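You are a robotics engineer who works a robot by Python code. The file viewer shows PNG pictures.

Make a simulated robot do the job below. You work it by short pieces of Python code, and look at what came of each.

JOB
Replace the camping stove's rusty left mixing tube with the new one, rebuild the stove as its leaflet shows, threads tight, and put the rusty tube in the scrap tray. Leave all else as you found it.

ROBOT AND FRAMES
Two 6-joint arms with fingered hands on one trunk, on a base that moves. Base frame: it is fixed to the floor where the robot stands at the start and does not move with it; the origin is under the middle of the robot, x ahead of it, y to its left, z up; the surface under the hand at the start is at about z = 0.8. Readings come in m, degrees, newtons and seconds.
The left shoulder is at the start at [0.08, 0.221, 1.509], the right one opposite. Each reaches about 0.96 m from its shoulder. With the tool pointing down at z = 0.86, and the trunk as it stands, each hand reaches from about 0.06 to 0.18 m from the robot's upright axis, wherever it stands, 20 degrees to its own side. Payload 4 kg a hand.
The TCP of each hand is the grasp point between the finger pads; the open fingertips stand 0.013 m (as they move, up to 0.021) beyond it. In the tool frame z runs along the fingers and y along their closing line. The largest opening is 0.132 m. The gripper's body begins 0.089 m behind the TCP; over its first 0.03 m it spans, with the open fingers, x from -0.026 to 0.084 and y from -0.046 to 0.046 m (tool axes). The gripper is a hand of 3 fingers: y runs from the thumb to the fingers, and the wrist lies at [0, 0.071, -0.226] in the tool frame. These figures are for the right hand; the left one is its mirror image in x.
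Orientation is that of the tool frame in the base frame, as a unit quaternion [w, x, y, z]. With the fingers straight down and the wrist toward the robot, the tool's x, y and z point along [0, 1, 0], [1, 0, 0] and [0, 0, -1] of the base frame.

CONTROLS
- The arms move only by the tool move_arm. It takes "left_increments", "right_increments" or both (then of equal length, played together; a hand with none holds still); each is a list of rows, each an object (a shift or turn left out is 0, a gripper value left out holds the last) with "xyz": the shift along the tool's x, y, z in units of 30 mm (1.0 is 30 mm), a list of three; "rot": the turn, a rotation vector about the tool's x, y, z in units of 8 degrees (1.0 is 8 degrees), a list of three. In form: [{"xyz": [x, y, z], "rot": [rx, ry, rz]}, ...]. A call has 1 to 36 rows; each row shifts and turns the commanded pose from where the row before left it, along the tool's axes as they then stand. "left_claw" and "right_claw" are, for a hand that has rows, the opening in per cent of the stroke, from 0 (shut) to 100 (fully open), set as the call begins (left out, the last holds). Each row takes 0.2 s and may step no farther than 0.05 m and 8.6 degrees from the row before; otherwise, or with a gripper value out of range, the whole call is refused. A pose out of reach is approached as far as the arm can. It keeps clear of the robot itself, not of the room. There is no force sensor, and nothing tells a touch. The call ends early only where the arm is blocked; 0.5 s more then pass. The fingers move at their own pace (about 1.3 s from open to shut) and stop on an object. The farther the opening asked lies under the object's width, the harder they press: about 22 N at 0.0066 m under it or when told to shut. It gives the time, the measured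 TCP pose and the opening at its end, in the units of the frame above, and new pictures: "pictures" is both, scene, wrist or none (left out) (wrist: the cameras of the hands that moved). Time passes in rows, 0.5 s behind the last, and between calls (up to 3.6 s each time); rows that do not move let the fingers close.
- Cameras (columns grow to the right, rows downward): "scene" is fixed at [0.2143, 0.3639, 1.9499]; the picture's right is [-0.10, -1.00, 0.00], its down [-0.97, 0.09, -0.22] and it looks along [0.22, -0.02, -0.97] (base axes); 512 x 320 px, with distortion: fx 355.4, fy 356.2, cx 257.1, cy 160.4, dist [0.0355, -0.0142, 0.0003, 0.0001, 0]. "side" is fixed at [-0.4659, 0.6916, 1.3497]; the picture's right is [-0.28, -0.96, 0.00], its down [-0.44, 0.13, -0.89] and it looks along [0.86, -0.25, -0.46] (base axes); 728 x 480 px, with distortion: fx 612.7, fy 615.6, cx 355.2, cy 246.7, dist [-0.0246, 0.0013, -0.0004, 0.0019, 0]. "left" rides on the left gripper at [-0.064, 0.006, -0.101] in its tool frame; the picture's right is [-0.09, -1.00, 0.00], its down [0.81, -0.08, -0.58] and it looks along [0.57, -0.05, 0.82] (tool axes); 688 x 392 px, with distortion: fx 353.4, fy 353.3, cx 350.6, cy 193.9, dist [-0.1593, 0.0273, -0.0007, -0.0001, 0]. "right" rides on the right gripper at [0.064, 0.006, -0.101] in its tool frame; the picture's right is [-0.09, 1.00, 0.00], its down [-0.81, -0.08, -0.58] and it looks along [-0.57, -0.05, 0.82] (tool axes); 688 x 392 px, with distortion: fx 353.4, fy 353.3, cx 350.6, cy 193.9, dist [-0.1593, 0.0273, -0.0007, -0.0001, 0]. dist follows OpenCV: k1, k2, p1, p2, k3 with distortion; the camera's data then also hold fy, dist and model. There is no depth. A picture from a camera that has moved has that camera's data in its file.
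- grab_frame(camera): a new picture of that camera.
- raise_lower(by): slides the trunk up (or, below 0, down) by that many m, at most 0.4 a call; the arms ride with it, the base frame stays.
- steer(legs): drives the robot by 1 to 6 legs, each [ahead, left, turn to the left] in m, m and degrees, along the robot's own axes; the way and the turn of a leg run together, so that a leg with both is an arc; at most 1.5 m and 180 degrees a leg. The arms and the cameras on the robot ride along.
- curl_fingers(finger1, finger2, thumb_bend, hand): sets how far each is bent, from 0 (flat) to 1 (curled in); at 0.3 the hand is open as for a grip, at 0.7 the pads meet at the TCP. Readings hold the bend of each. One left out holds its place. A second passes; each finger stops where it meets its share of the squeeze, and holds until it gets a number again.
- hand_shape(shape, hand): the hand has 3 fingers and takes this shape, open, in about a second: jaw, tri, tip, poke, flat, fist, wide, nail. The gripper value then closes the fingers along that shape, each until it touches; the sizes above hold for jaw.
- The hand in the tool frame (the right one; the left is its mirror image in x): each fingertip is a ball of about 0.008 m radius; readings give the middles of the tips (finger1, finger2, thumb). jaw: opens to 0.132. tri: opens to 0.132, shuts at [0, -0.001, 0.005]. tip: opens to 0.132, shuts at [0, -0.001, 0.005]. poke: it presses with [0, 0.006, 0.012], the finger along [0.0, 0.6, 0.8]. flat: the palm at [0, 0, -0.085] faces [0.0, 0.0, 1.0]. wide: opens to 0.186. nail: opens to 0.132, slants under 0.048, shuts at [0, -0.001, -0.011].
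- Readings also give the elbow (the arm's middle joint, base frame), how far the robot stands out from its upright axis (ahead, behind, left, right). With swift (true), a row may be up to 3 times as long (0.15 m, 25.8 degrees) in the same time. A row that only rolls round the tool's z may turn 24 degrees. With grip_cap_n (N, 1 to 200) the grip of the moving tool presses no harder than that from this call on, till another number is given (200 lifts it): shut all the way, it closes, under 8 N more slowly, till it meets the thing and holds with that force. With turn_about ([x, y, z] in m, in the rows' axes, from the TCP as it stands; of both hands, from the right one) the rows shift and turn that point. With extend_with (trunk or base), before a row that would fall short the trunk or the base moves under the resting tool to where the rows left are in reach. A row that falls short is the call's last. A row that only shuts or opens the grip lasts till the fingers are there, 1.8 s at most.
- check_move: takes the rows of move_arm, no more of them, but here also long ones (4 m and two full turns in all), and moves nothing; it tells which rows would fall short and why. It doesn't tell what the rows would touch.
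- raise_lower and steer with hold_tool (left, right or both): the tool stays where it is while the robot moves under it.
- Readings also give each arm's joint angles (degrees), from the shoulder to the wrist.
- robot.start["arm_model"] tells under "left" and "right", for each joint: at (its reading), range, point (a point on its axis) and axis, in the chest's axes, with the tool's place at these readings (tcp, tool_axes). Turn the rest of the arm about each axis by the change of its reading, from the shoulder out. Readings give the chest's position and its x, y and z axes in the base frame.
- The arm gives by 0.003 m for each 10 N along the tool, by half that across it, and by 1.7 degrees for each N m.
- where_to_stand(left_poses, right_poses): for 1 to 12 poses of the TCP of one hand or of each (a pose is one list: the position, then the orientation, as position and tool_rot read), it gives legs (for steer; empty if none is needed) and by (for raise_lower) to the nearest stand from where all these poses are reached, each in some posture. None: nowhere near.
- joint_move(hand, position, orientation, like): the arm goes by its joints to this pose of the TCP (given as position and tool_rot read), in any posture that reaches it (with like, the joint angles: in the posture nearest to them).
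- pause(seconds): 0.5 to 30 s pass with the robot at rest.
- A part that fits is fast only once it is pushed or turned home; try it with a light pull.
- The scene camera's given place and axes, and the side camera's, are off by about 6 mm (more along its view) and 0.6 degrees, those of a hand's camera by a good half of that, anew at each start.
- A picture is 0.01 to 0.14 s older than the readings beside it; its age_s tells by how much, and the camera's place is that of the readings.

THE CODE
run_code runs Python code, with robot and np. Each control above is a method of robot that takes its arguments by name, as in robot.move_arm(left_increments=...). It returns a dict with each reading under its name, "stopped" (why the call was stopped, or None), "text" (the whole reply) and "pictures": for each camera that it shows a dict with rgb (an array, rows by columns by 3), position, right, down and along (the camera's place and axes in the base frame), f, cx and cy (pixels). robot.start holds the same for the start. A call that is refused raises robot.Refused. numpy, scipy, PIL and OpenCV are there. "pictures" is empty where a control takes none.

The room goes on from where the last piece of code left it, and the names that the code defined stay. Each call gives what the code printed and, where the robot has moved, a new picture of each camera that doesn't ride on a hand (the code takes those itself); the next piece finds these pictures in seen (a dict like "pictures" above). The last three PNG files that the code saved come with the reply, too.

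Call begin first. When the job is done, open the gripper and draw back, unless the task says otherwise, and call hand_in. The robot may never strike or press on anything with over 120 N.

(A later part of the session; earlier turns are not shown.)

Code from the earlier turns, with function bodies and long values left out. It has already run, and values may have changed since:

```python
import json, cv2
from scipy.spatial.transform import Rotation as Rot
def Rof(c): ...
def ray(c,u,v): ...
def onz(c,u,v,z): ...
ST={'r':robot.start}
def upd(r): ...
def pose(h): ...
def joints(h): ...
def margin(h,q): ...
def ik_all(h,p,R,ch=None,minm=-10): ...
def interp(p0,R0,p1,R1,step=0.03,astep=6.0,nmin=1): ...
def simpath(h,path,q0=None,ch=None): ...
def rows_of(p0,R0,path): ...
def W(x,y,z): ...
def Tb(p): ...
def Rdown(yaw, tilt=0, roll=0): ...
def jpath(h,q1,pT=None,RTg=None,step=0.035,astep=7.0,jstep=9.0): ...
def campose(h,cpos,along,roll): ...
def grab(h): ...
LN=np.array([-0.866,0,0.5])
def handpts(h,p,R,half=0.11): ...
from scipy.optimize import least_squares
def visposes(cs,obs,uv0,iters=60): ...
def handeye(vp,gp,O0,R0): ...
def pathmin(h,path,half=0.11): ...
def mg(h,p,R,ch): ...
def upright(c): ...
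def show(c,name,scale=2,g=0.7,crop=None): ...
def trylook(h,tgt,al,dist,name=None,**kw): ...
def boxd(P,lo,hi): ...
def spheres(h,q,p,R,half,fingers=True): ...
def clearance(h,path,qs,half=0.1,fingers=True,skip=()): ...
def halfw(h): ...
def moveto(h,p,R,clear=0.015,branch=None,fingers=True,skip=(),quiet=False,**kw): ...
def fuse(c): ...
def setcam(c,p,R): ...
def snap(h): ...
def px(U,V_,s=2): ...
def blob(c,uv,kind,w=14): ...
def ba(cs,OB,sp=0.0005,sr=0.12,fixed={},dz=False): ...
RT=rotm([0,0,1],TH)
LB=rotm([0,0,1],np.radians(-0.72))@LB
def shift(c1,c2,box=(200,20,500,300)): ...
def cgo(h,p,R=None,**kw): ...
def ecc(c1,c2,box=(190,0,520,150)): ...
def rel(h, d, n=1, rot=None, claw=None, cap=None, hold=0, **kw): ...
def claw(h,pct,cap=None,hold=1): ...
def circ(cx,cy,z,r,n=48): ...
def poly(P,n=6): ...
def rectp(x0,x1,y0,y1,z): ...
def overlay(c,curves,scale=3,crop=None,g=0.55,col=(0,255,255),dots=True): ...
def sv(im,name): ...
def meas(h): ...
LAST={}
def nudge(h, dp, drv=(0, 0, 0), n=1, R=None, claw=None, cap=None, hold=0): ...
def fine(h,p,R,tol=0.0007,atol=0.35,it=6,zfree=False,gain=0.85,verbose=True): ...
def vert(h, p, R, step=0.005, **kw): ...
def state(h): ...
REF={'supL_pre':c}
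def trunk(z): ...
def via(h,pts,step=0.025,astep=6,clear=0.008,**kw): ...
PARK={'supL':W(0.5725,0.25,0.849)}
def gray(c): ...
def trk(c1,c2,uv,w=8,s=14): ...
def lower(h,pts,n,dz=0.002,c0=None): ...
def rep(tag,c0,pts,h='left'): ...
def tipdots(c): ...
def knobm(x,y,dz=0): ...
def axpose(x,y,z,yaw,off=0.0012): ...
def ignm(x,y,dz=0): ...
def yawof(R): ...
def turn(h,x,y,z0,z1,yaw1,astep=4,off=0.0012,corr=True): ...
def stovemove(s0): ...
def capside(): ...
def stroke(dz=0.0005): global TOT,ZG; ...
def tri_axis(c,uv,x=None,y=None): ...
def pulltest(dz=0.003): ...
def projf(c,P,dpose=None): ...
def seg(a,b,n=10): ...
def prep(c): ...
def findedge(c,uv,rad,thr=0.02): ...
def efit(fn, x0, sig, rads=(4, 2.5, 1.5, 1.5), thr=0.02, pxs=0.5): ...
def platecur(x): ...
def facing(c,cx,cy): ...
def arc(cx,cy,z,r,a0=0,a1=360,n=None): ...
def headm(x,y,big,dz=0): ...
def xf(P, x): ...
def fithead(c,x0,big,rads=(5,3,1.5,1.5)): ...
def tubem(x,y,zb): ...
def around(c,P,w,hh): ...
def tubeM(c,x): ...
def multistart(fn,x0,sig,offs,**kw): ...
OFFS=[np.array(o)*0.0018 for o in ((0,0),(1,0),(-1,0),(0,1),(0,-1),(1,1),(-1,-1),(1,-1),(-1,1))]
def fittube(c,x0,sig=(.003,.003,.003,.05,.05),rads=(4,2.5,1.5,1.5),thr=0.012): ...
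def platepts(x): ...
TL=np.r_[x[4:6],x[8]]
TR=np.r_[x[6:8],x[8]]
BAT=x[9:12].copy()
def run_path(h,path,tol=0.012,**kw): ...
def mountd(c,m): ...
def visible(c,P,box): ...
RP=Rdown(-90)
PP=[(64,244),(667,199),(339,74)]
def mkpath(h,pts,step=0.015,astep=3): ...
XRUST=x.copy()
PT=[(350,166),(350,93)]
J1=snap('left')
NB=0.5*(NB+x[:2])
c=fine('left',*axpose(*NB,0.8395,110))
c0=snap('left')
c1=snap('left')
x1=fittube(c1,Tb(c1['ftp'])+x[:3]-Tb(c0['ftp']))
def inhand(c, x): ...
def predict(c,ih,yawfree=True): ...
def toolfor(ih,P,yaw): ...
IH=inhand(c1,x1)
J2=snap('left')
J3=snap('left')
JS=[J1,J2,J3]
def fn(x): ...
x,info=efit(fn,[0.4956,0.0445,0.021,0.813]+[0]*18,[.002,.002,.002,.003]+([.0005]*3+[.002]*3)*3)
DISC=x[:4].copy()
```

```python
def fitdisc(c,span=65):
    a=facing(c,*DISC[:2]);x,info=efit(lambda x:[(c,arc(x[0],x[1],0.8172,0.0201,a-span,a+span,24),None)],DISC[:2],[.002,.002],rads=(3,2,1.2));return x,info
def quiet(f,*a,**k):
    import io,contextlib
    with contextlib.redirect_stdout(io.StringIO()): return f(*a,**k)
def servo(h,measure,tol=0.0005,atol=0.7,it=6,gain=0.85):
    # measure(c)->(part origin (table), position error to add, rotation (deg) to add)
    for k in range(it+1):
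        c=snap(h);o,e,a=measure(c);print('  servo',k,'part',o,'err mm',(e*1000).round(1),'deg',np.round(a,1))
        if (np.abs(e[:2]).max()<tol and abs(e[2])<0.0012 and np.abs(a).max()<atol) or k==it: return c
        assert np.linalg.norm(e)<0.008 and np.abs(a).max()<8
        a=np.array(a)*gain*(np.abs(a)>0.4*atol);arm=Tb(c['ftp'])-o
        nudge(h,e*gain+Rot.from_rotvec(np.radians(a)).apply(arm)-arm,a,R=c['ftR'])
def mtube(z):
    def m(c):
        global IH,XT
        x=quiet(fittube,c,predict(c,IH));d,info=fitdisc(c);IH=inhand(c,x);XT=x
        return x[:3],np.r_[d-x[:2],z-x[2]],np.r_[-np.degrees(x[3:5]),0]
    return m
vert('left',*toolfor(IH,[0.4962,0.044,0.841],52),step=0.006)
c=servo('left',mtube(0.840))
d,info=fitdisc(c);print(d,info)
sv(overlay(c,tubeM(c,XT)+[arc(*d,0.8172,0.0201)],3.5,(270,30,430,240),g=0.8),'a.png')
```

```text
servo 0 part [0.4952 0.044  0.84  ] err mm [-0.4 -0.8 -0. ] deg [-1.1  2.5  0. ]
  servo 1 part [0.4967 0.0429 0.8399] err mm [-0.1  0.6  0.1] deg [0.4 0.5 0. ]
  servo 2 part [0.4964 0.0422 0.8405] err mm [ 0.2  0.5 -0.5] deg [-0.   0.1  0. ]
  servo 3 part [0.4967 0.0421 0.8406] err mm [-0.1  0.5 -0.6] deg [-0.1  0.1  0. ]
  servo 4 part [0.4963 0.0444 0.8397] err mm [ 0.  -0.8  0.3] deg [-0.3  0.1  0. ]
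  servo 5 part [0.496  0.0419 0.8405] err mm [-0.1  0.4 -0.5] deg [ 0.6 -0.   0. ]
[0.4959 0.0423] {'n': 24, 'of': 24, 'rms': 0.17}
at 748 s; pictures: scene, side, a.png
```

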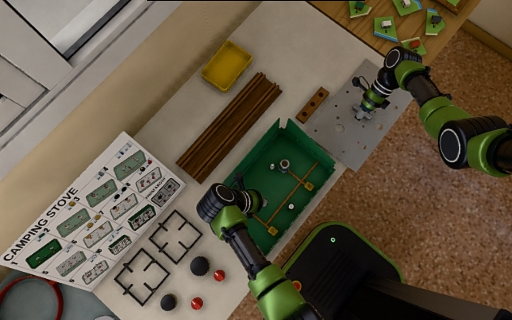

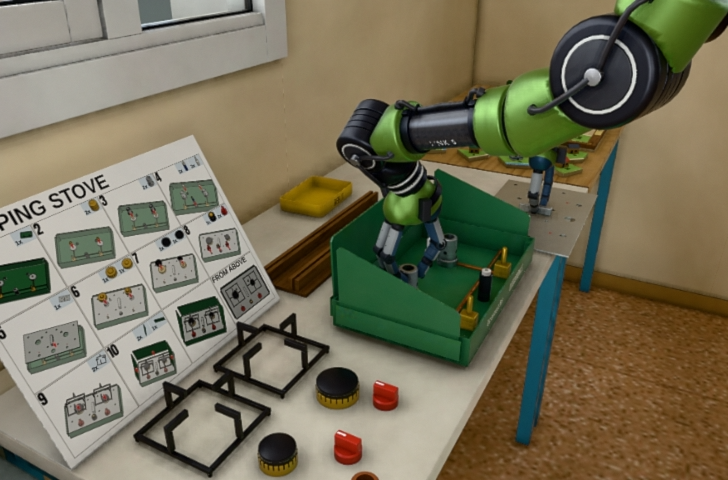

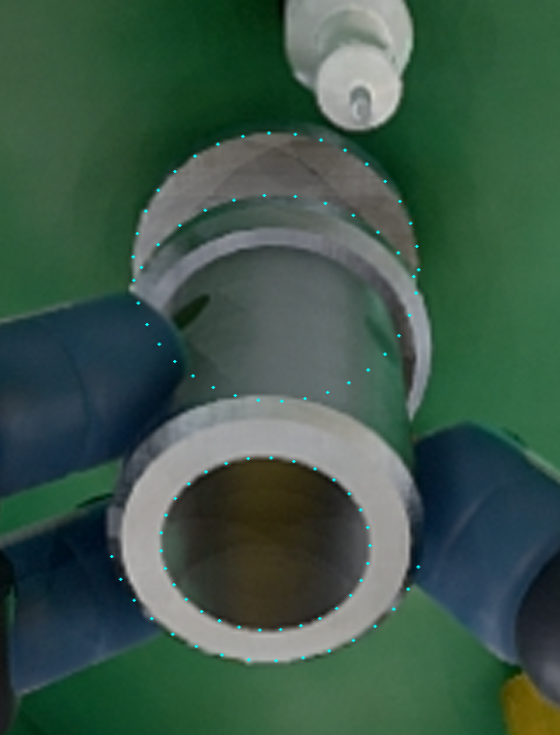

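```python
s0=grab('side');zc=XT[2]
for k in range(8):
    nudge('left',(0,0,-0.003),n=2);zc-=0.003;c=snap('left');x=quiet(fittube,c,predict(c,IH));d,info=fitdisc(c,50)
    print('cmd %.4f'%zc,'tube',x[:3],np.degrees(x[3:]).round(1),'disc',((d-x[:2])*1000).round(1),'tcp z %.4f'%c['ftp'][2],ST['r']['left_opening']);IH=inhand(c,x)
    if x[2]-zc>0.0025: break
print(stovemove(s0))
sv(np.hstack([overlay(k,[],3,(270,30,430,240),g=0.7) for k in (REF['rust_grip'],c)]),'a.png')
```

```text
cmd 0.8375 tube [0.4962 0.0441 0.8365] [ 0.4 -0.2] disc [-0.8 -0.8] tcp z 0.8736 0.0222
cmd 0.8345 tube [0.4967 0.0445 0.8329] [-0.1 -0. ] disc [-0.5 -1.2] tcp z 0.8697 0.0222
cmd 0.8315 tube [0.4961 0.0436 0.8315] [-0.2  0. ] disc [-0.2 -0.7] tcp z 0.8683 0.0222
cmd 0.8285 tube [0.4963 0.0438 0.828 ] [-0.2  0. ] disc [ 0.2 -1.1] tcp z 0.8647 0.0222
cmd 0.8255 tube [0.4959 0.0446 0.8251] [-0.1 -0.1] disc [-0.1 -0.8] tcp z 0.8619 0.0222
cmd 0.8225 tube [0.4967 0.0438 0.822 ] [-0.2  0.2] disc [-0.5 -0.8] tcp z 0.8587 0.0221
cmd 0.8195 tube [0.4951 0.044  0.8188] [0.4 0.6] disc [ 0.5 -0.8] tcp z 0.8563 0.0221
cmd 0.8165 tube [0.4948 0.0444 0.817 ] [-0.1  0. ] disc [ 0.6 -0.8] tcp z 0.8541 0.0222
[array([ 0., -0.]), array([-0.1,  0.1])]
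at 754 s; pictures: scene, side, a.png
```

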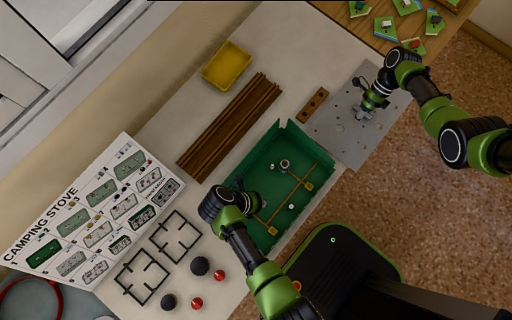

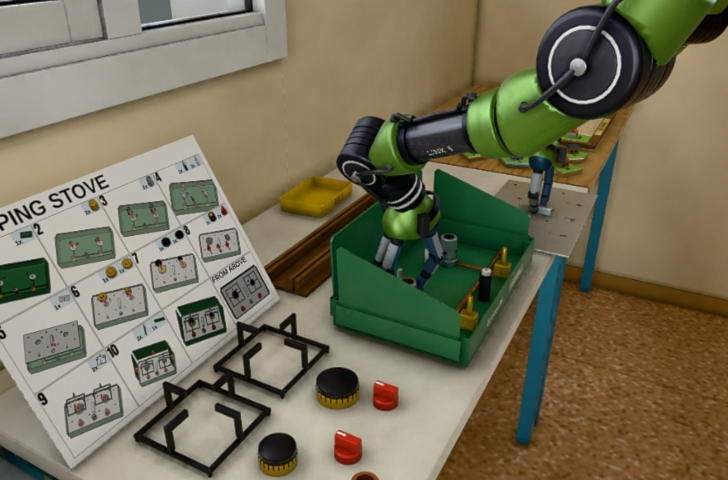

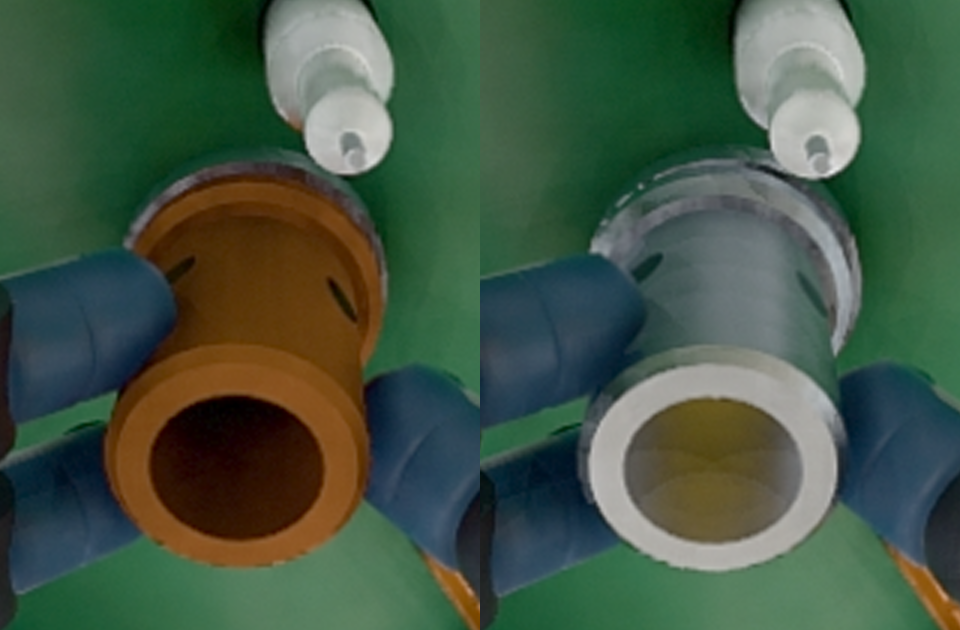

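```python
nudge('left',(0,0,-0.0025),n=2);c=snap('left');x=fittube(c,predict(c,IH))
nudge('left',(0,0,0.0015));claw('left',36);c=snap('left');x=fittube(c,x);print('rusty was',XRUST)
nudge('left',(0,0,0.04),n=6)
via('left',[axpose(*TL[:2],0.93,72),(W(0.49,0.03,1.0),Rdown(95))],step=0.02);claw('left',100)
U4=[]
for tgt,al,dist in (([0.47,-0.046,0.85],[0,0,-1],0.28),([0.47,-0.02,0.85],[0.4,-0.35,-0.8],0.28)):
    c=trylook('left',tgt,al,dist,zmin=0.965,half=0.08,rolls=[0])
    if c is not None: U4.append(c)
def fn(x): return [(c,arc(*x[3*k:3*k+3],0.0099,n=30),x[6+6*i:12+6*i]) for i,c in enumerate(U4) for k in (0,1)]
x,info=efit(fn,np.r_[TL,TR,np.zeros(6*len(U4))],[.002]*6+([.0005]*3+[.002]*3)*len(U4));print(x[:6],info)
sv(overlay(U4[-1],[],2.5,(170,30,560,330)),'a.png')
```

```text
tube bottom [0.4947 0.0444 0.8169] tilt [-0.1  0.1] {'n': 54, 'of': 58, 'rms': 0.23} rel tcp mm [  1.4   1.1 -36.7]
tube bottom [0.4955 0.0437 0.8169] tilt [-0.2  0.1] {'n': 54, 'of': 58, 'rms': 0.19} rel tcp mm [  1.1   0.9 -34.7]
rusty was [ 0.496   0.0438  0.8169 -0.0013 -0.0176]
roll 0 q [-35.4  -8.  103.8  21.1 -51.2 101.7] tcp [ 0.4766 -0.0456  1.0117]
roll 0 q [  2.4 -21.3  93.2  72.7 -79.9  -5.5] tcp [0.407  0.0356 0.9884]
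[ 0.4976  0.0449  0.8569  0.4961 -0.1403  0.8571] {'n': 120, 'of': 120, 'rms': 0.12}
at 765 s; pictures: scene, side, a.png
```

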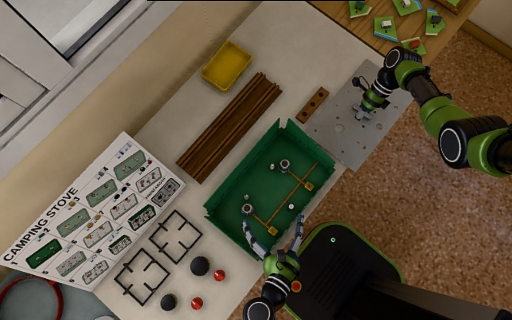

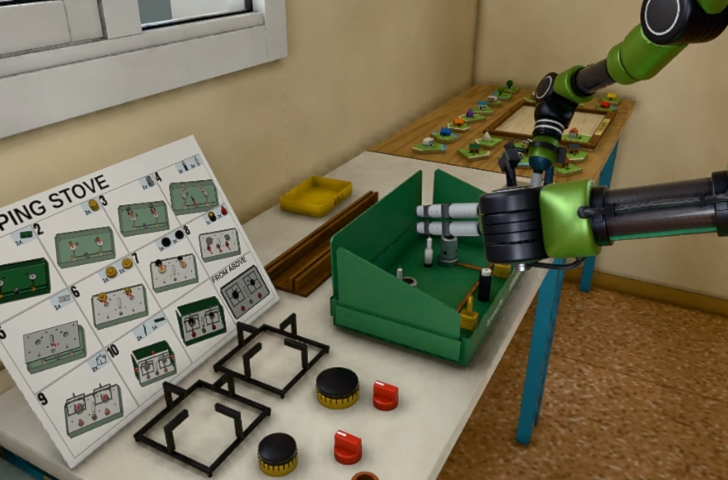

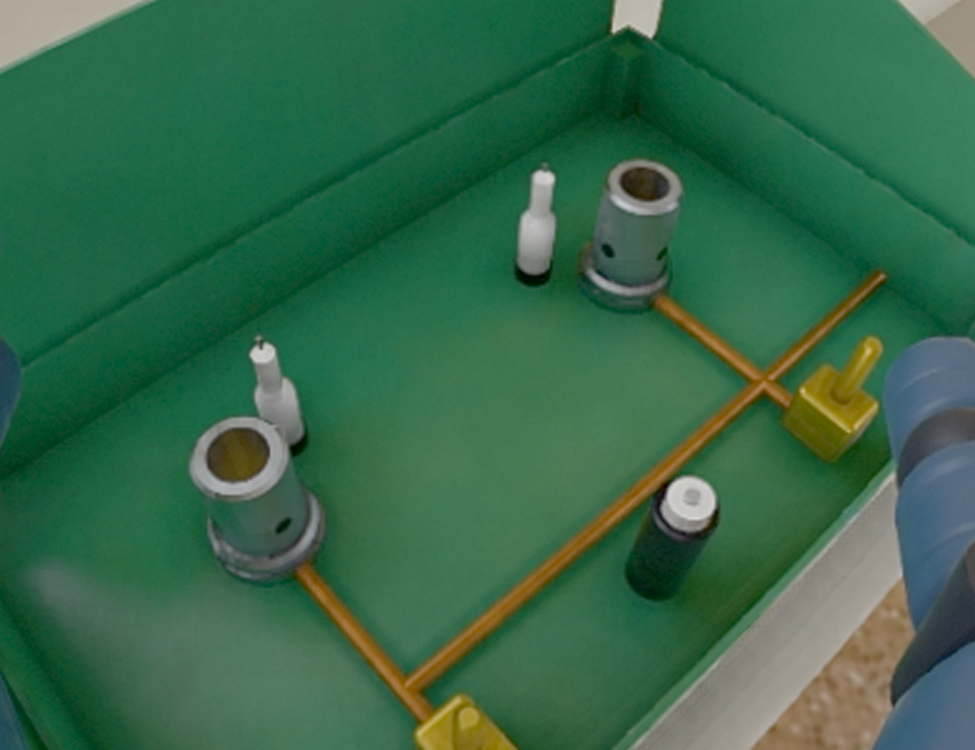

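```python
def okmove(h,path):
    rows=rows_of(*pose(h),path)
    return 'fall short' not in robot.check_move(**{h+'_increments':rows[:36]})['text']
def look2(h,tgt,along,dist,rolls=range(0,360,15),zmin=0.97,half=0.08,pref=None):
    a=np.array(along,float);a/=np.linalg.norm(a);cands=[];q0=joints(h)
    for roll in rolls:
        p,R=campose(h,W(*(np.array(tgt)-a*dist)),W(*a),roll)
        for q in ik_all(h,p,R,minm=5):
            if abs(q[4])<15 or q[2]<18: continue
            cands.append((np.abs(q-q0).max()-0.5*min(margin(h,q),30),roll,p,R,q))
    for _,roll,p,R,q in sorted(cands,key=lambda t:t[0]):
        for path in (jpath(h,q,p,R),interp(*pose(h),p,R)):
            s=simpath(h,path)
            if s['ok'] and s['margin']>2 and s['jump']<25 and clearance(h,path,s['qs'],half)[0]>0.02 and pathmin(h,path[-1:],half)>zmin and okmove(h,path):
                run_path(h,path);print('roll',roll,'q',joints(h),'tcp',Tb(p));return snap(h)
    raise RuntimeError('no view')
O0=look2('left',[0.47,-0.03,0.86],[0.3,-0.5,-0.8],0.38,zmin=1.03,rolls=[0,15,30,45,345,330])
print(Tb(handpts('left',*pose('left'),0.08)))
EL=[np.array([0.5214,0.0169]),np.array([0.521,-0.1082])];STM=[np.array([0.3932,0.0445]),np.array([0.3928,-0.1368])]
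RIM=[seg([0.3612,0.10,0.8497],[0.3608,-0.20,0.8497],20)]
def stovecur(c): return [arc(*TR,0.0099,n=30),arc(0.4955,0.0445,0.8621,0.0099,n=30),arc(*BAT,0.007,facing(c,*BAT[:2])+90,facing(c,*BAT[:2])+270)]
sv(overlay(O0,stovecur(O0)+[rectp(0.361,0.582,-0.229,0.135,0.8497)]+[np.array([[*e,0.8703]]) for e in EL]+[np.array([[*e,0.865]]) for e in STM],3,(170,50,560,380)),'a.png')
```

```text
roll 345 q [  22.9  -20.5  105.    74.7 -110.5    4.8] tcp [0.3951 0.0989 1.0752]
[[0.46   0.147  1.0463]
 [0.4707 0.1386 1.0839]
 [0.3461 0.0366 1.0753]
 [0.3743 0.1667 1.1919]
 [0.3445 0.1402 1.1944]
 [0.3113 0.3099 1.1459]
 [0.3415 0.1651 1.1051]]
at 767 s; pictures: scene, side, a.png
```

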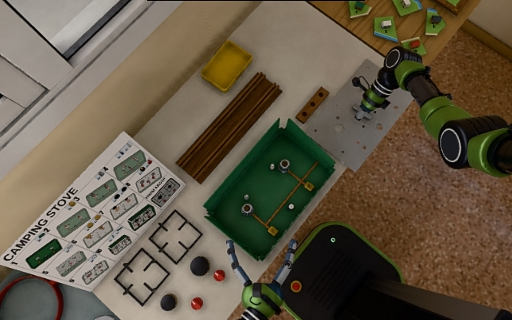

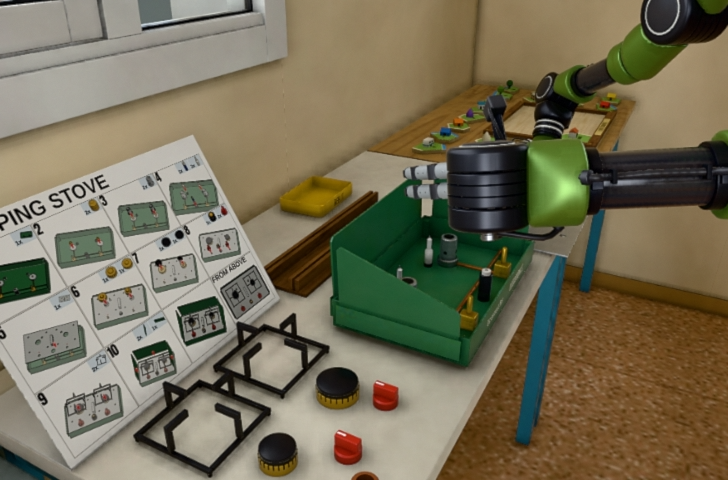

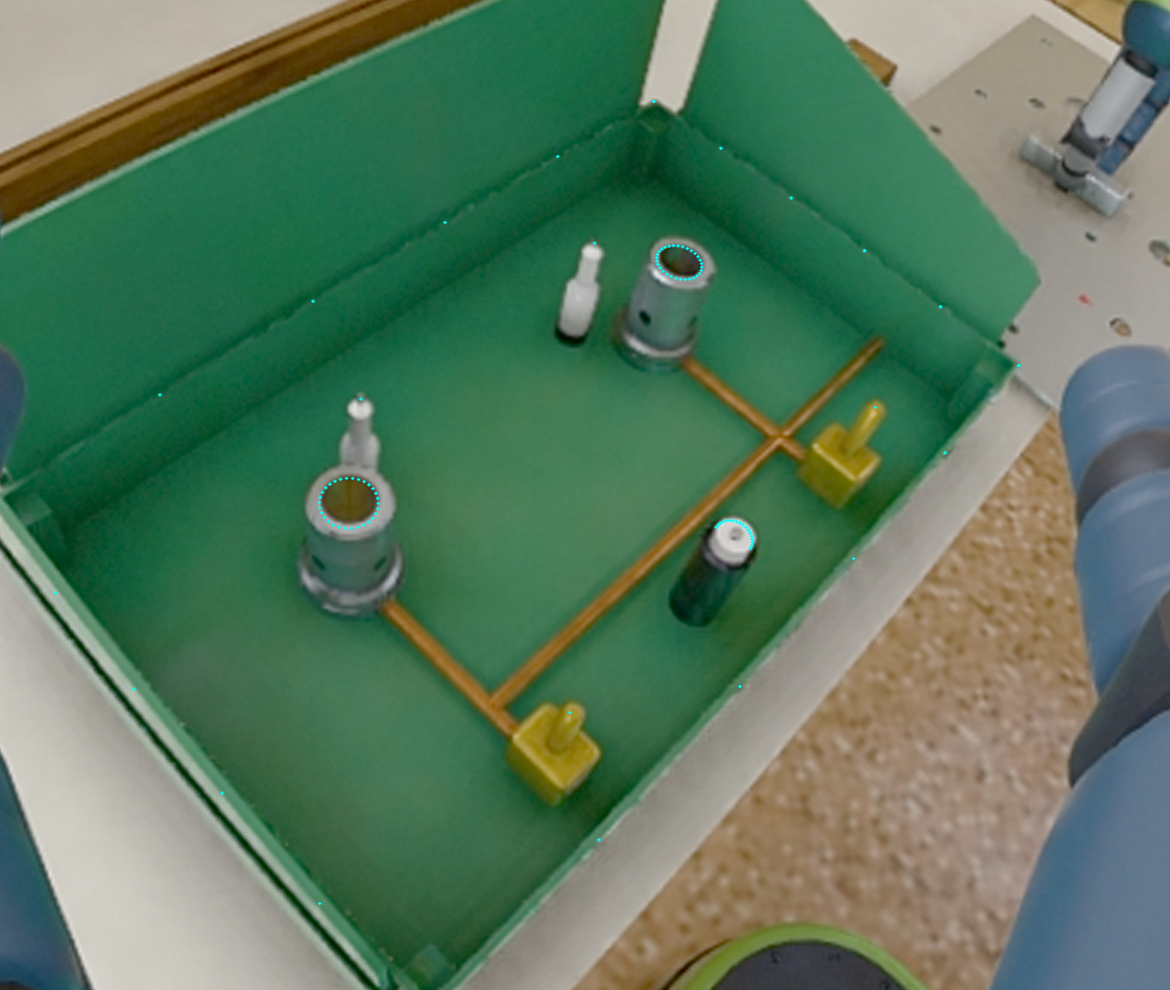

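```python
x,info=efit(lambda x:[(O0,P,x) for P in stovecur(O0)+RIM],np.zeros(6),[.0006]*3+[.002]*3,rads=(2,1.5,1));print(x*1000,info)
setcam(O0,O0['position']+RT@x[:3],Rot.from_rotvec(RT@x[3:]).as_matrix()@Rof(O0))
def observe():
    c=dict(grab('left'));setcam(c,O0['position'],Rof(O0));return c
c0=REF['plate_grip'];c=rep('wait',c0,PP[:2],'right')
vert('right',W(0.41,-0.45,0.865),RP,step=0.007)
via('right',[(W(0.43,-0.46,0.90),RP),(W(0.47,-0.47,0.988),Rdown(-103)),(W(0.47,-0.25,0.997),Rdown(-96)),(W(0.46,-0.046,0.997),RP)],step=0.015,astep=3)
c=fine('right',W(0.46,-0.0463,0.995),RP,tol=0.001,it=3);rep('over',c0,PP[:2],'right');o=observe()
print([trk(O0,o,u) for u in ((170+1015/3,50+365/3),(170+400/3,50+975/3))])
sv(overlay(o,[],1.5),'a.png');sv(overlay(c,[],1.5,(0,0,688,270)),'b.png')
```

```text
[-0.0796  1.6271 -1.7991 -3.0916 -0.1354  0.067 ] {'n': 95, 'of': 98, 'rms': 0.27}
wait [ 0.4087 -0.45    0.8216] 0.0107 [ 0.2 -3.9  1. ] [0.1 3.  0.9]
right fine it 1 at [ 0.46   -0.0472  0.9957] err mm [ 0.  -0.9  0.7] deg [-0.14  0.32 -0.16] q [-16.    2.2  96.3  38.4 -87.2 106.9]
over [ 0.46   -0.0472  0.9957] 0.0104 [-2.6 -0.3  0.7] [-0.6 -0.7  0.9]
[array([6.2, 1.1, 0.7]), array([ 1.7, -0. ,  0.9])]
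at 779 s; pictures: scene, side, a.png, b.png
```

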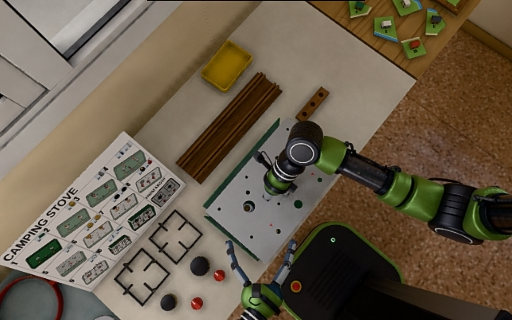

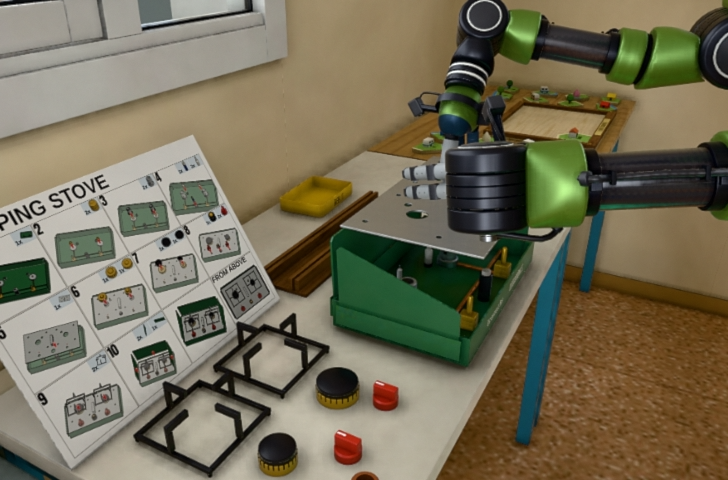

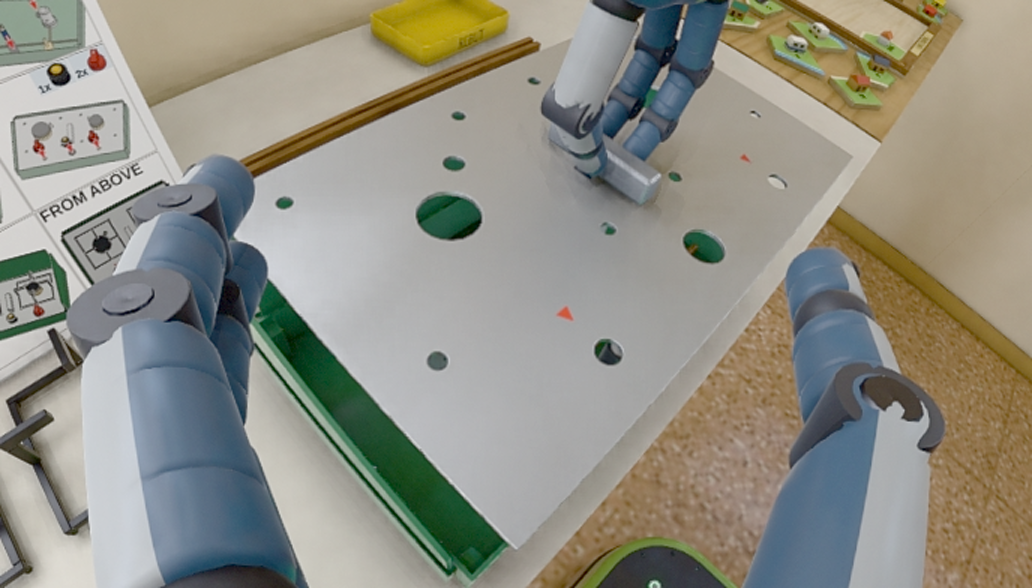

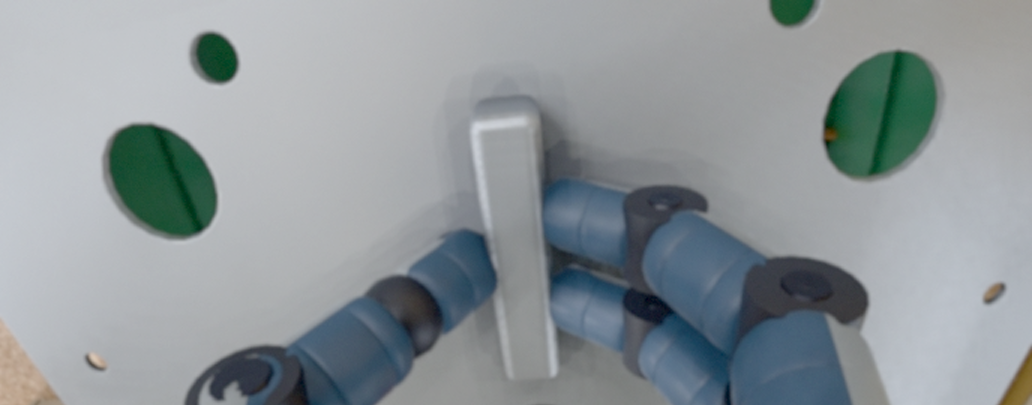

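```python
STAT=[]
for (u,v) in ((300,372),(330,362),(176,236)): STAT.append(((u,v),onz(O0,u,v,0.8497)))
for (u,v,z) in ((250,12,0.83),(283,40,0.80),(336,12,0.82),(10,290,0.845),(48,350,0.81),(38,222,0.81),(585,93,0.80),(573,62,0.82)): STAT.append(((u,v),onz(O0,u,v,z)))
for (u,v) in ((39,48),(62,46),(26,100),(66,84),(30,143),(68,163),(15,200)):
    o_,d_=ray(O0,u,v);t=((LB-Tb(o_))@LN)/(Tb(d_)@LN);STAT.append(((u,v),o_+t*d_))
def observe(extra=[]):
    c=dict(grab('left'));setcam(c,O0['position'],Rof(O0));P=[];UV=[]
    for uv,X_ in STAT+extra:
        t=trk2(O0,c,uv)
        if t[2]>0.93 and np.abs(t[:2]).max()<5: P.append(Tb(X_));UV.append(np.array(uv)+t[:2])
    P=np.array(P);UV=np.array(UV);sg=np.array([.001]*3+[.003]*3)
    s=least_squares(lambda z:np.r_[((projf(c,P,z*sg)-UV)/0.15).ravel(),z],np.zeros(6),loss='soft_l1');d=s.x*sg
    setcam(c,c['position']+RT@d[:3],Rot.from_rotvec(RT@d[3:]).as_matrix()@Rof(c));c['reg']=(len(P),(d*1000).round(1),round(float(np.std(s.fun[:-6])*0.15),2));return c
def trk2(c1,c2,uv,w=9,s=7):
    a,b=gray(c1),gray(c2);x,y=int(round(uv[0])),int(round(uv[1]));P=w+s
    a=cv2.copyMakeBorder(a,P,P,P,P,cv2.BORDER_REPLICATE);b=cv2.copyMakeBorder(b,P,P,P,P,cv2.BORDER_REPLICATE);x+=P;y+=P
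    m=cv2.matchTemplate(b[y-P:y+P+1,x-P:x+P+1],a[y-w:y+w+1,x-w:x+w+1],cv2.TM_CCOEFF_NORMED);_,mx,_,(i,j)=cv2.minMaxLoc(m)
    try:
        Wm=np.array([[1,0,i],[0,1,j]],np.float32);mx,Wm=cv2.findTransformECC(a[y-w:y+w+1,x-w:x+w+1],b[y-P:y+P+1,x-P:x+P+1],Wm,cv2.MOTION_TRANSLATION,(3,50,1e-5),None,3)
        return np.array([Wm[0,2]-s,Wm[1,2]-s,mx])
    except cv2.error: return np.array([0,0,0.])
o=observe();print(o['reg'])
HOLES={}
for sy,n in ((1,'L'),(-1,'R')):
    for a in (1,-1):
        for b in (1,-1): HOLES[n+('b' if a>0 else 'f')+('o' if b*sy>0 else 'i')]=(0.024+a*0.0573,sy*0.0904+b*0.0573,0.0038)
    HOLES[n+'tube']=(0.024,sy*0.0904,0.017);HOLES[n+'el']=(0.0502,sy*0.0627,0.0062);HOLES[n+'stem']=(-0.0786,sy*0.0907,0.0065)
HOLES['ign']=(-0.0741,0,0.0115);THK=0.0022
def holecur(c,x,names,H=None):
    H=H or HOLES;L=[]
    for n in names:
        hx,hy,r=H[n];a=facing(c,*(xf([[hx,hy,0]],x)[0][:2]));k=12 if r>0.01 else 6
        L+=[xf(arc(hx,hy,0,r,a-60,a+60,k),x),xf(arc(hx,hy,-THK,r,a+120,a+240,k),x)]
    return L
NM=['Lbo','Lbi','Lfi','Rbi','Rfi','Ltube','Lel','Lstem','ign']
xg=np.r_[Tb(LAST['right']['ftp'])+[0.001,0,-0.016],0,0,0]
x,info=multistart(lambda x:[(o,P,None) for P in holecur(o,x,NM)],xg,[.003]*3+[.03]*3,OFFS,rads=(5,3,2,1.5));print(x[:3],np.degrees(x[3:]),info)
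sv(overlay(o,holecur(o,x,list(HOLES))+[xf(rectp(-0.107,0.107,-0.178,0.178,0),x)],3,(170,30,580,380)),'a.png');XP=x
```

```text
(14, array([-0.2,  1.7, -1.1, -2.2, -3.3, -0.3]), 0.2)
[ 0.4608 -0.0455  0.9778] [ 0.6047  0.2043 -0.0828] {'n': 118, 'of': 132, 'rms': 0.63}
at 779 s; pictures: a.png
```

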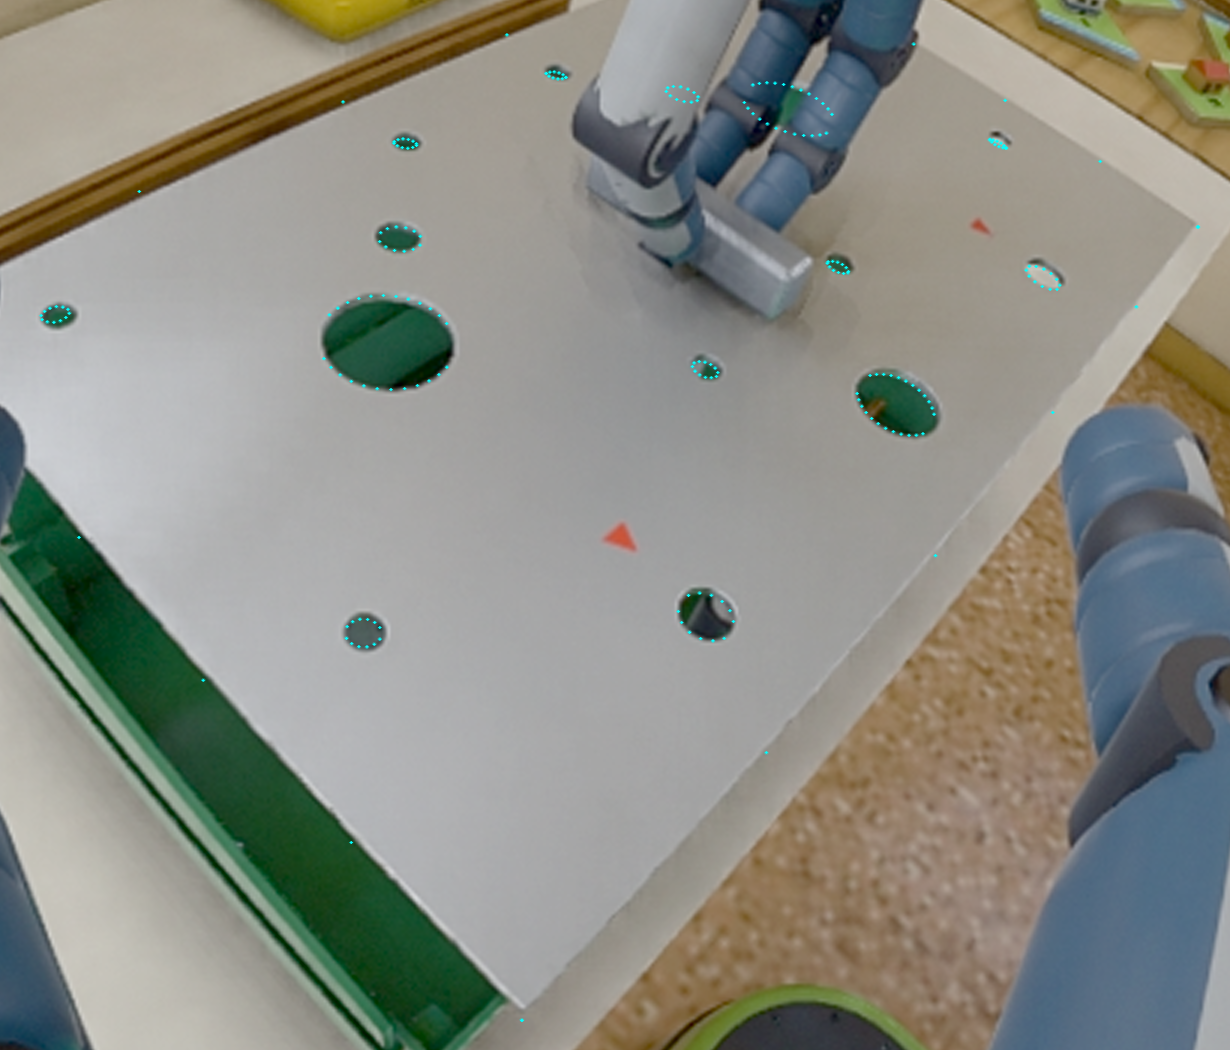

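```python
def mkH(m):
    H={}
    for sy,n in ((1,'L'),(-1,'R')):
        for a in (1,-1):
            for b in (1,-1): H[n+('b' if a>0 else 'f')+('o' if b*sy>0 else 'i')]=(0.024+a*0.0573,sy*0.0904+b*0.0573,m[0])
        H[n+'tube']=(0.024,sy*0.0904,m[1]);H[n+'el']=(m[2],sy*m[3],m[4]);H[n+'stem']=(m[5],sy*0.0904,m[6])
    H['ign']=(m[7],0,m[8]);return H
THK=0.002
m0=[0.0043,0.017,0.0502,0.0627,0.0062,-0.0786,0.0065,-0.0741,0.0115]
x,info=efit(lambda x:[(o,P,None) for P in holecur(o,x[:6],NM+['Lfo','Rstem'],mkH(x[6:]))],np.r_[XP,m0],[.003]*3+[.03]*3+[.001]*9,rads=(2,1.5,1.2));print(x[:3],np.degrees(x[3:6]),x[6:],info)
HOLES=mkH(x[6:]);XP=x[:6]
def toolp(): return Tb(meas('right')[0])
OFFP=XP[:3]-toolp()
def fitplate(names=None,show=None):
    global XP,OFFP
    o=observe();tp=toolp();names=names or NM+['Lfo','Rstem']
    x,info=efit(lambda x:[(o,P,None) for P in holecur(o,x,names)],np.r_[tp+OFFP,XP[3:]],[.003]*3+[.02]*3,rads=(3,2,1.2,1.2))
    XP=x;OFFP=x[:3]-tp;print('plate',x[:3],np.degrees(x[3:]).round(2),info,'off',(OFFP*1000).round(1),o['reg'][0],o['reg'][2]);return o,x
for z,x_ in ((0.96,0.462),(0.93,0.465),(0.90,0.469)):
    pm,Rm_=meas('right');e=np.array([x_+0.001,-0.0462,z-0.017])-XP[:3];a=-np.degrees(XP[3:])*0.8
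    nudge('right',e,a,n=7,R=Rm_);o,x=fitplate()
sv(overlay(o,holecur(o,x,list(HOLES)),3,(170,50,560,380)),'a.png')
```

```text
[ 0.4616 -0.0467  0.9771] [ 0.0332 -0.0377 -0.0245] [ 0.0047  0.0168  0.0511  0.0634  0.0064 -0.0788  0.0067 -0.0751  0.0119] {'n': 154, 'of': 156, 'rms': 0.33}
plate [ 0.4629 -0.0468  0.9429] [-0.13  0.12 -0.28] {'n': 155, 'of': 156, 'rms': 0.34} off [  1.6  -1.1 -19.4] 14 0.21
plate [ 0.4668 -0.0463  0.9122] [-0.14  0.22 -0.28] {'n': 156, 'of': 156, 'rms': 0.34} off [  1.2   0.2 -18.4] 13 0.21
plate [ 0.4699 -0.0459  0.8826] [ 0.13 -0.05  0.25] {'n': 156, 'of': 156, 'rms': 0.33} off [  1.1  -1.3 -18.7] 13 0.22
at 784 s; pictures: scene, side, a.png
```

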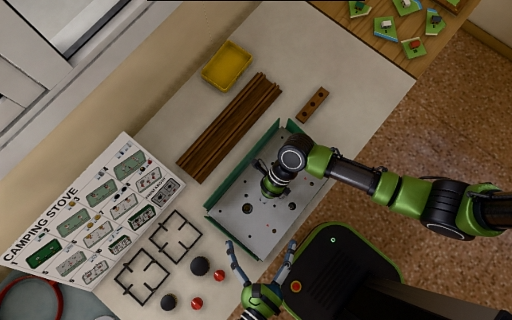

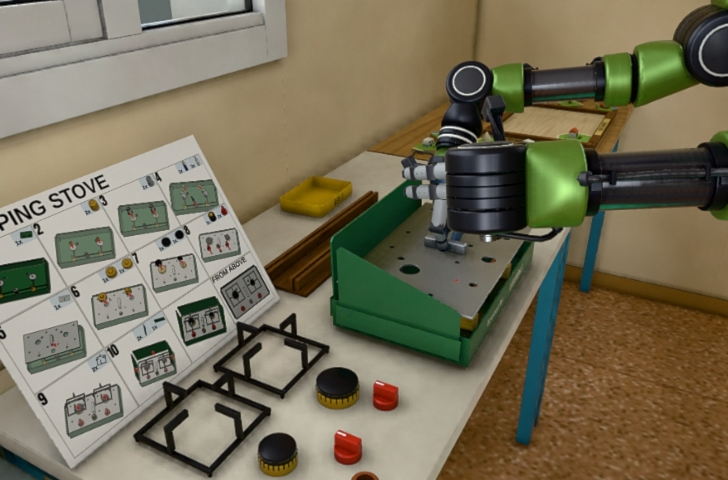

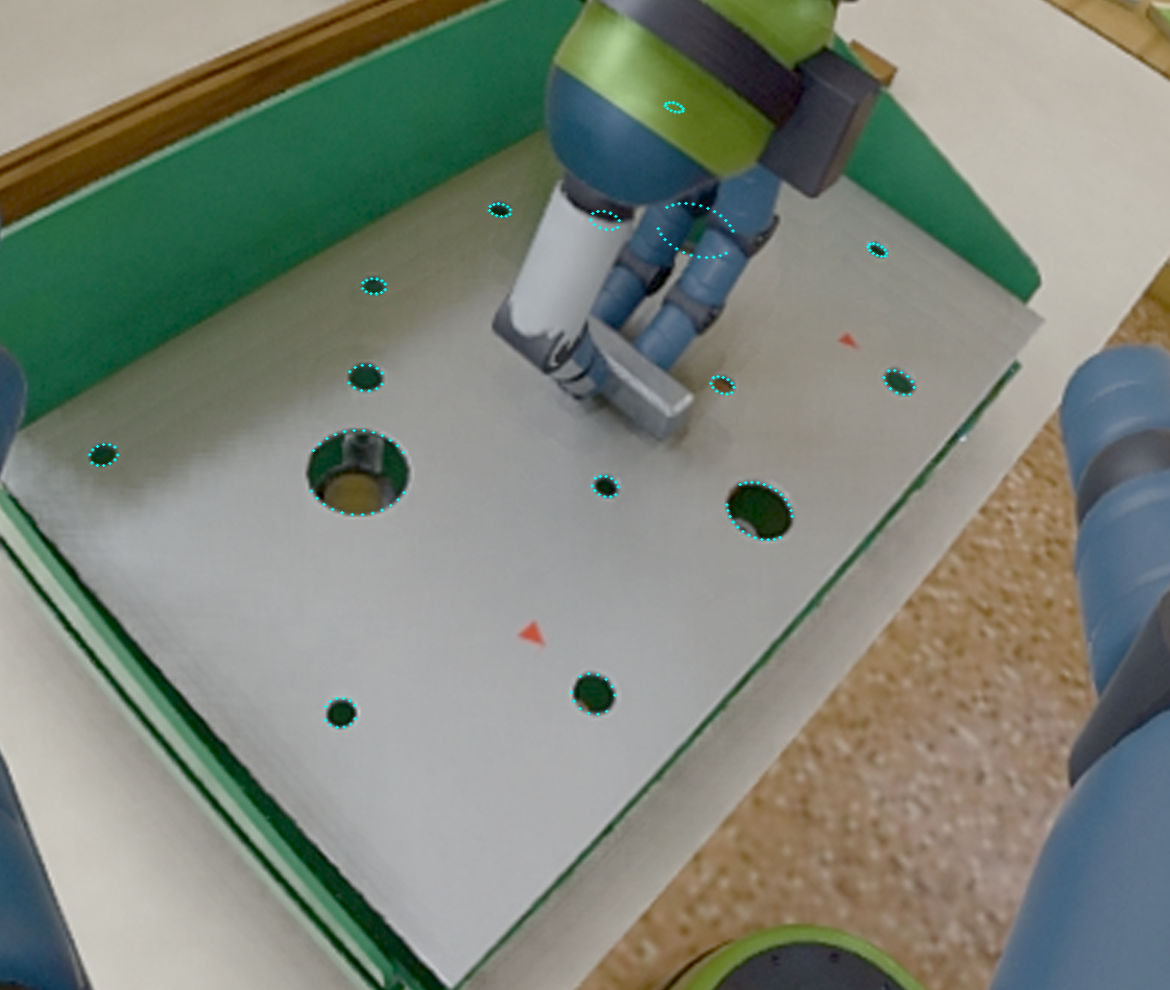

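```python
TGT=np.array([0.4713,-0.0462])
def pstep(z,n=2,g=0.8,names=None):
    pm,Rm_=meas('right');e=np.r_[(TGT-XP[:2])*g,z-XP[2]];a=-np.degrees(XP[3:])*g*(np.abs(np.degrees(XP[3:]))>0.15)
    nudge('right',e,a,n=n,R=Rm_);return fitplate(names)
o,x=pstep(0.876);o,x=pstep(0.8745);o,x=pstep(0.871);o,x=pstep(0.868)
c=snap('right')
sv(overlay(o,[],3,(250,100,500,310)),'a.png');sv(overlay(c,[],1.6,(0,0,688,220)),'b.png')
```

```text
plate [ 0.4702 -0.0468  0.876 ] [ 0.21 -0.05  0.31] {'n': 156, 'of': 156, 'rms': 0.45} off [  1.1  -0.3 -18.6] 13 0.21
plate [ 0.4714 -0.0468  0.8747] [ 0.18 -0.07 -0.13] {'n': 156, 'of': 156, 'rms': 0.41} off [  0.8  -1.2 -18.2] 13 0.22
plate [ 0.4717 -0.046   0.8705] [-0.21 -0.28 -0.21] {'n': 155, 'of': 156, 'rms': 0.46} off [  1.8  -0.5 -19.1] 12 0.22
plate [ 0.4725 -0.0462  0.8676] [-0.22 -0.4  -0.14] {'n': 156, 'of': 156, 'rms': 0.39} off [  1.1  -0.9 -18.8] 14 0.19
at 787 s; pictures: scene, side, a.png, b.png
```

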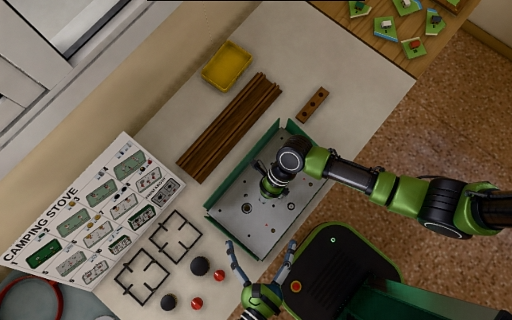

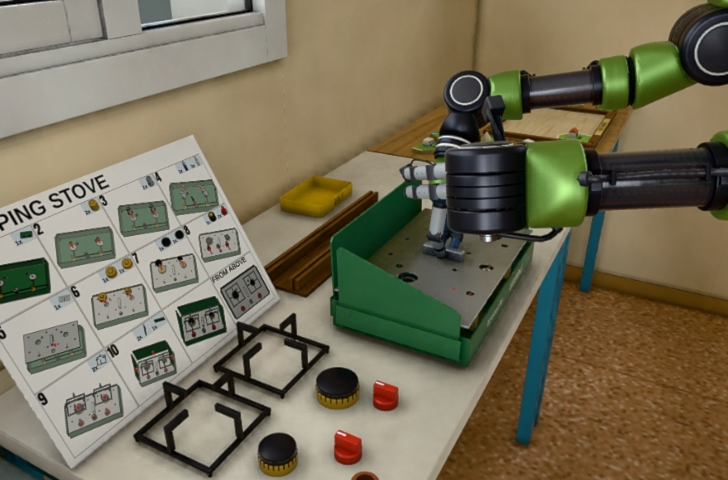

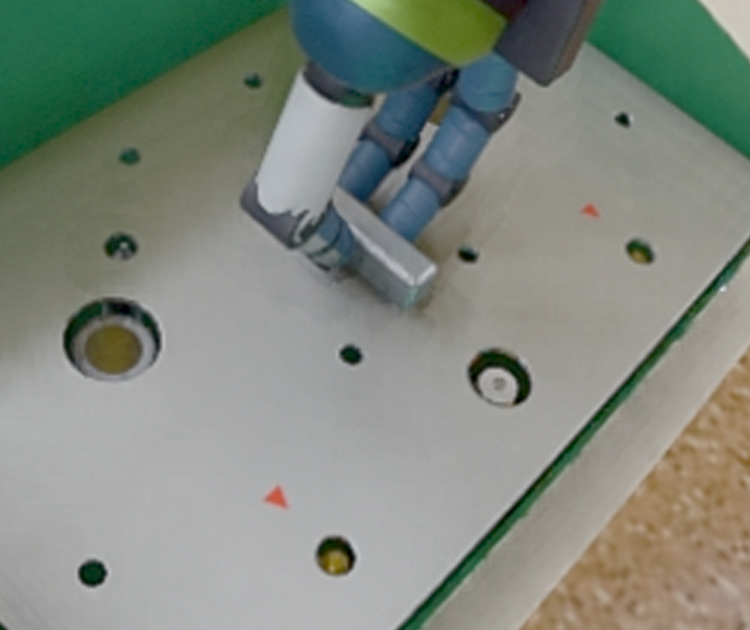

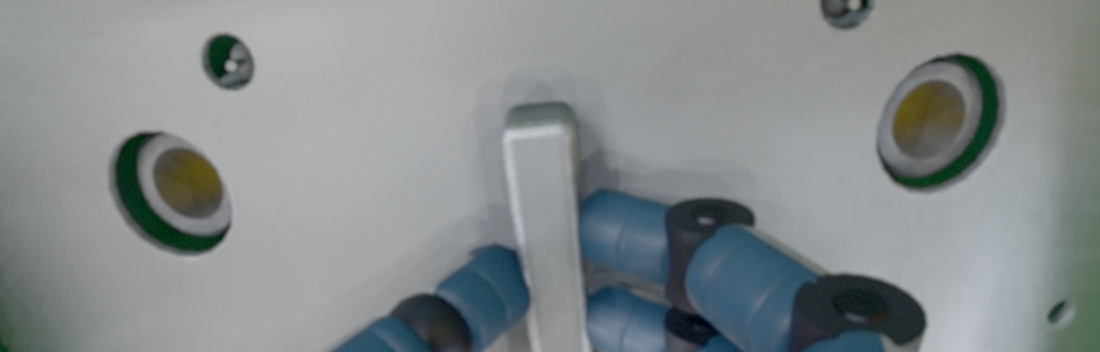

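```python
SM=['Lbo','Lbi','Lfi','Lfo','Rbi','Rfi','Rfo'];s0=grab('side')
for z in (0.8655,0.863,0.860,0.857):
    o,x=pstep(z,names=SM)
    if abs(x[2]-z)>0.002 or np.abs(np.degrees(x[3:5])).max()>1.0: print('check');break
c=snap('right');print(stovemove(s0),Tb(c['ftp']))
sv(overlay(o,[],3,(250,100,500,310)),'a.png');sv(overlay(c,[],1.6,(0,0,688,220)),'b.png')
```

```text
plate [ 0.4706 -0.0464  0.8658] [ 0.24  0.13 -0.14] {'n': 84, 'of': 84, 'rms': 0.53} off [  1.2  -0.9 -18.4] 13 0.19
plate [ 0.4706 -0.0463  0.8632] [ 0.3   0.53 -0.18] {'n': 84, 'of': 84, 'rms': 0.63} off [  0.6  -1.  -17.6] 13 0.15
plate [ 0.4715 -0.0457  0.8604] [-0.03  0.16 -0.13] {'n': 84, 'of': 84, 'rms': 0.42} off [  1.3  -0.6 -17.2] 13 0.18
plate [ 0.4711 -0.0465  0.8569] [ 0.11  0.18 -0.04] {'n': 84, 'of': 84, 'rms': 0.59} off [  1.3  -0.6 -17.9] 12 0.17
[array([0.1, 0. ]), array([-0.,  0.])] [ 0.4699 -0.0459  0.8749]
at 790 s; pictures: scene, side, a.png, b.png
```

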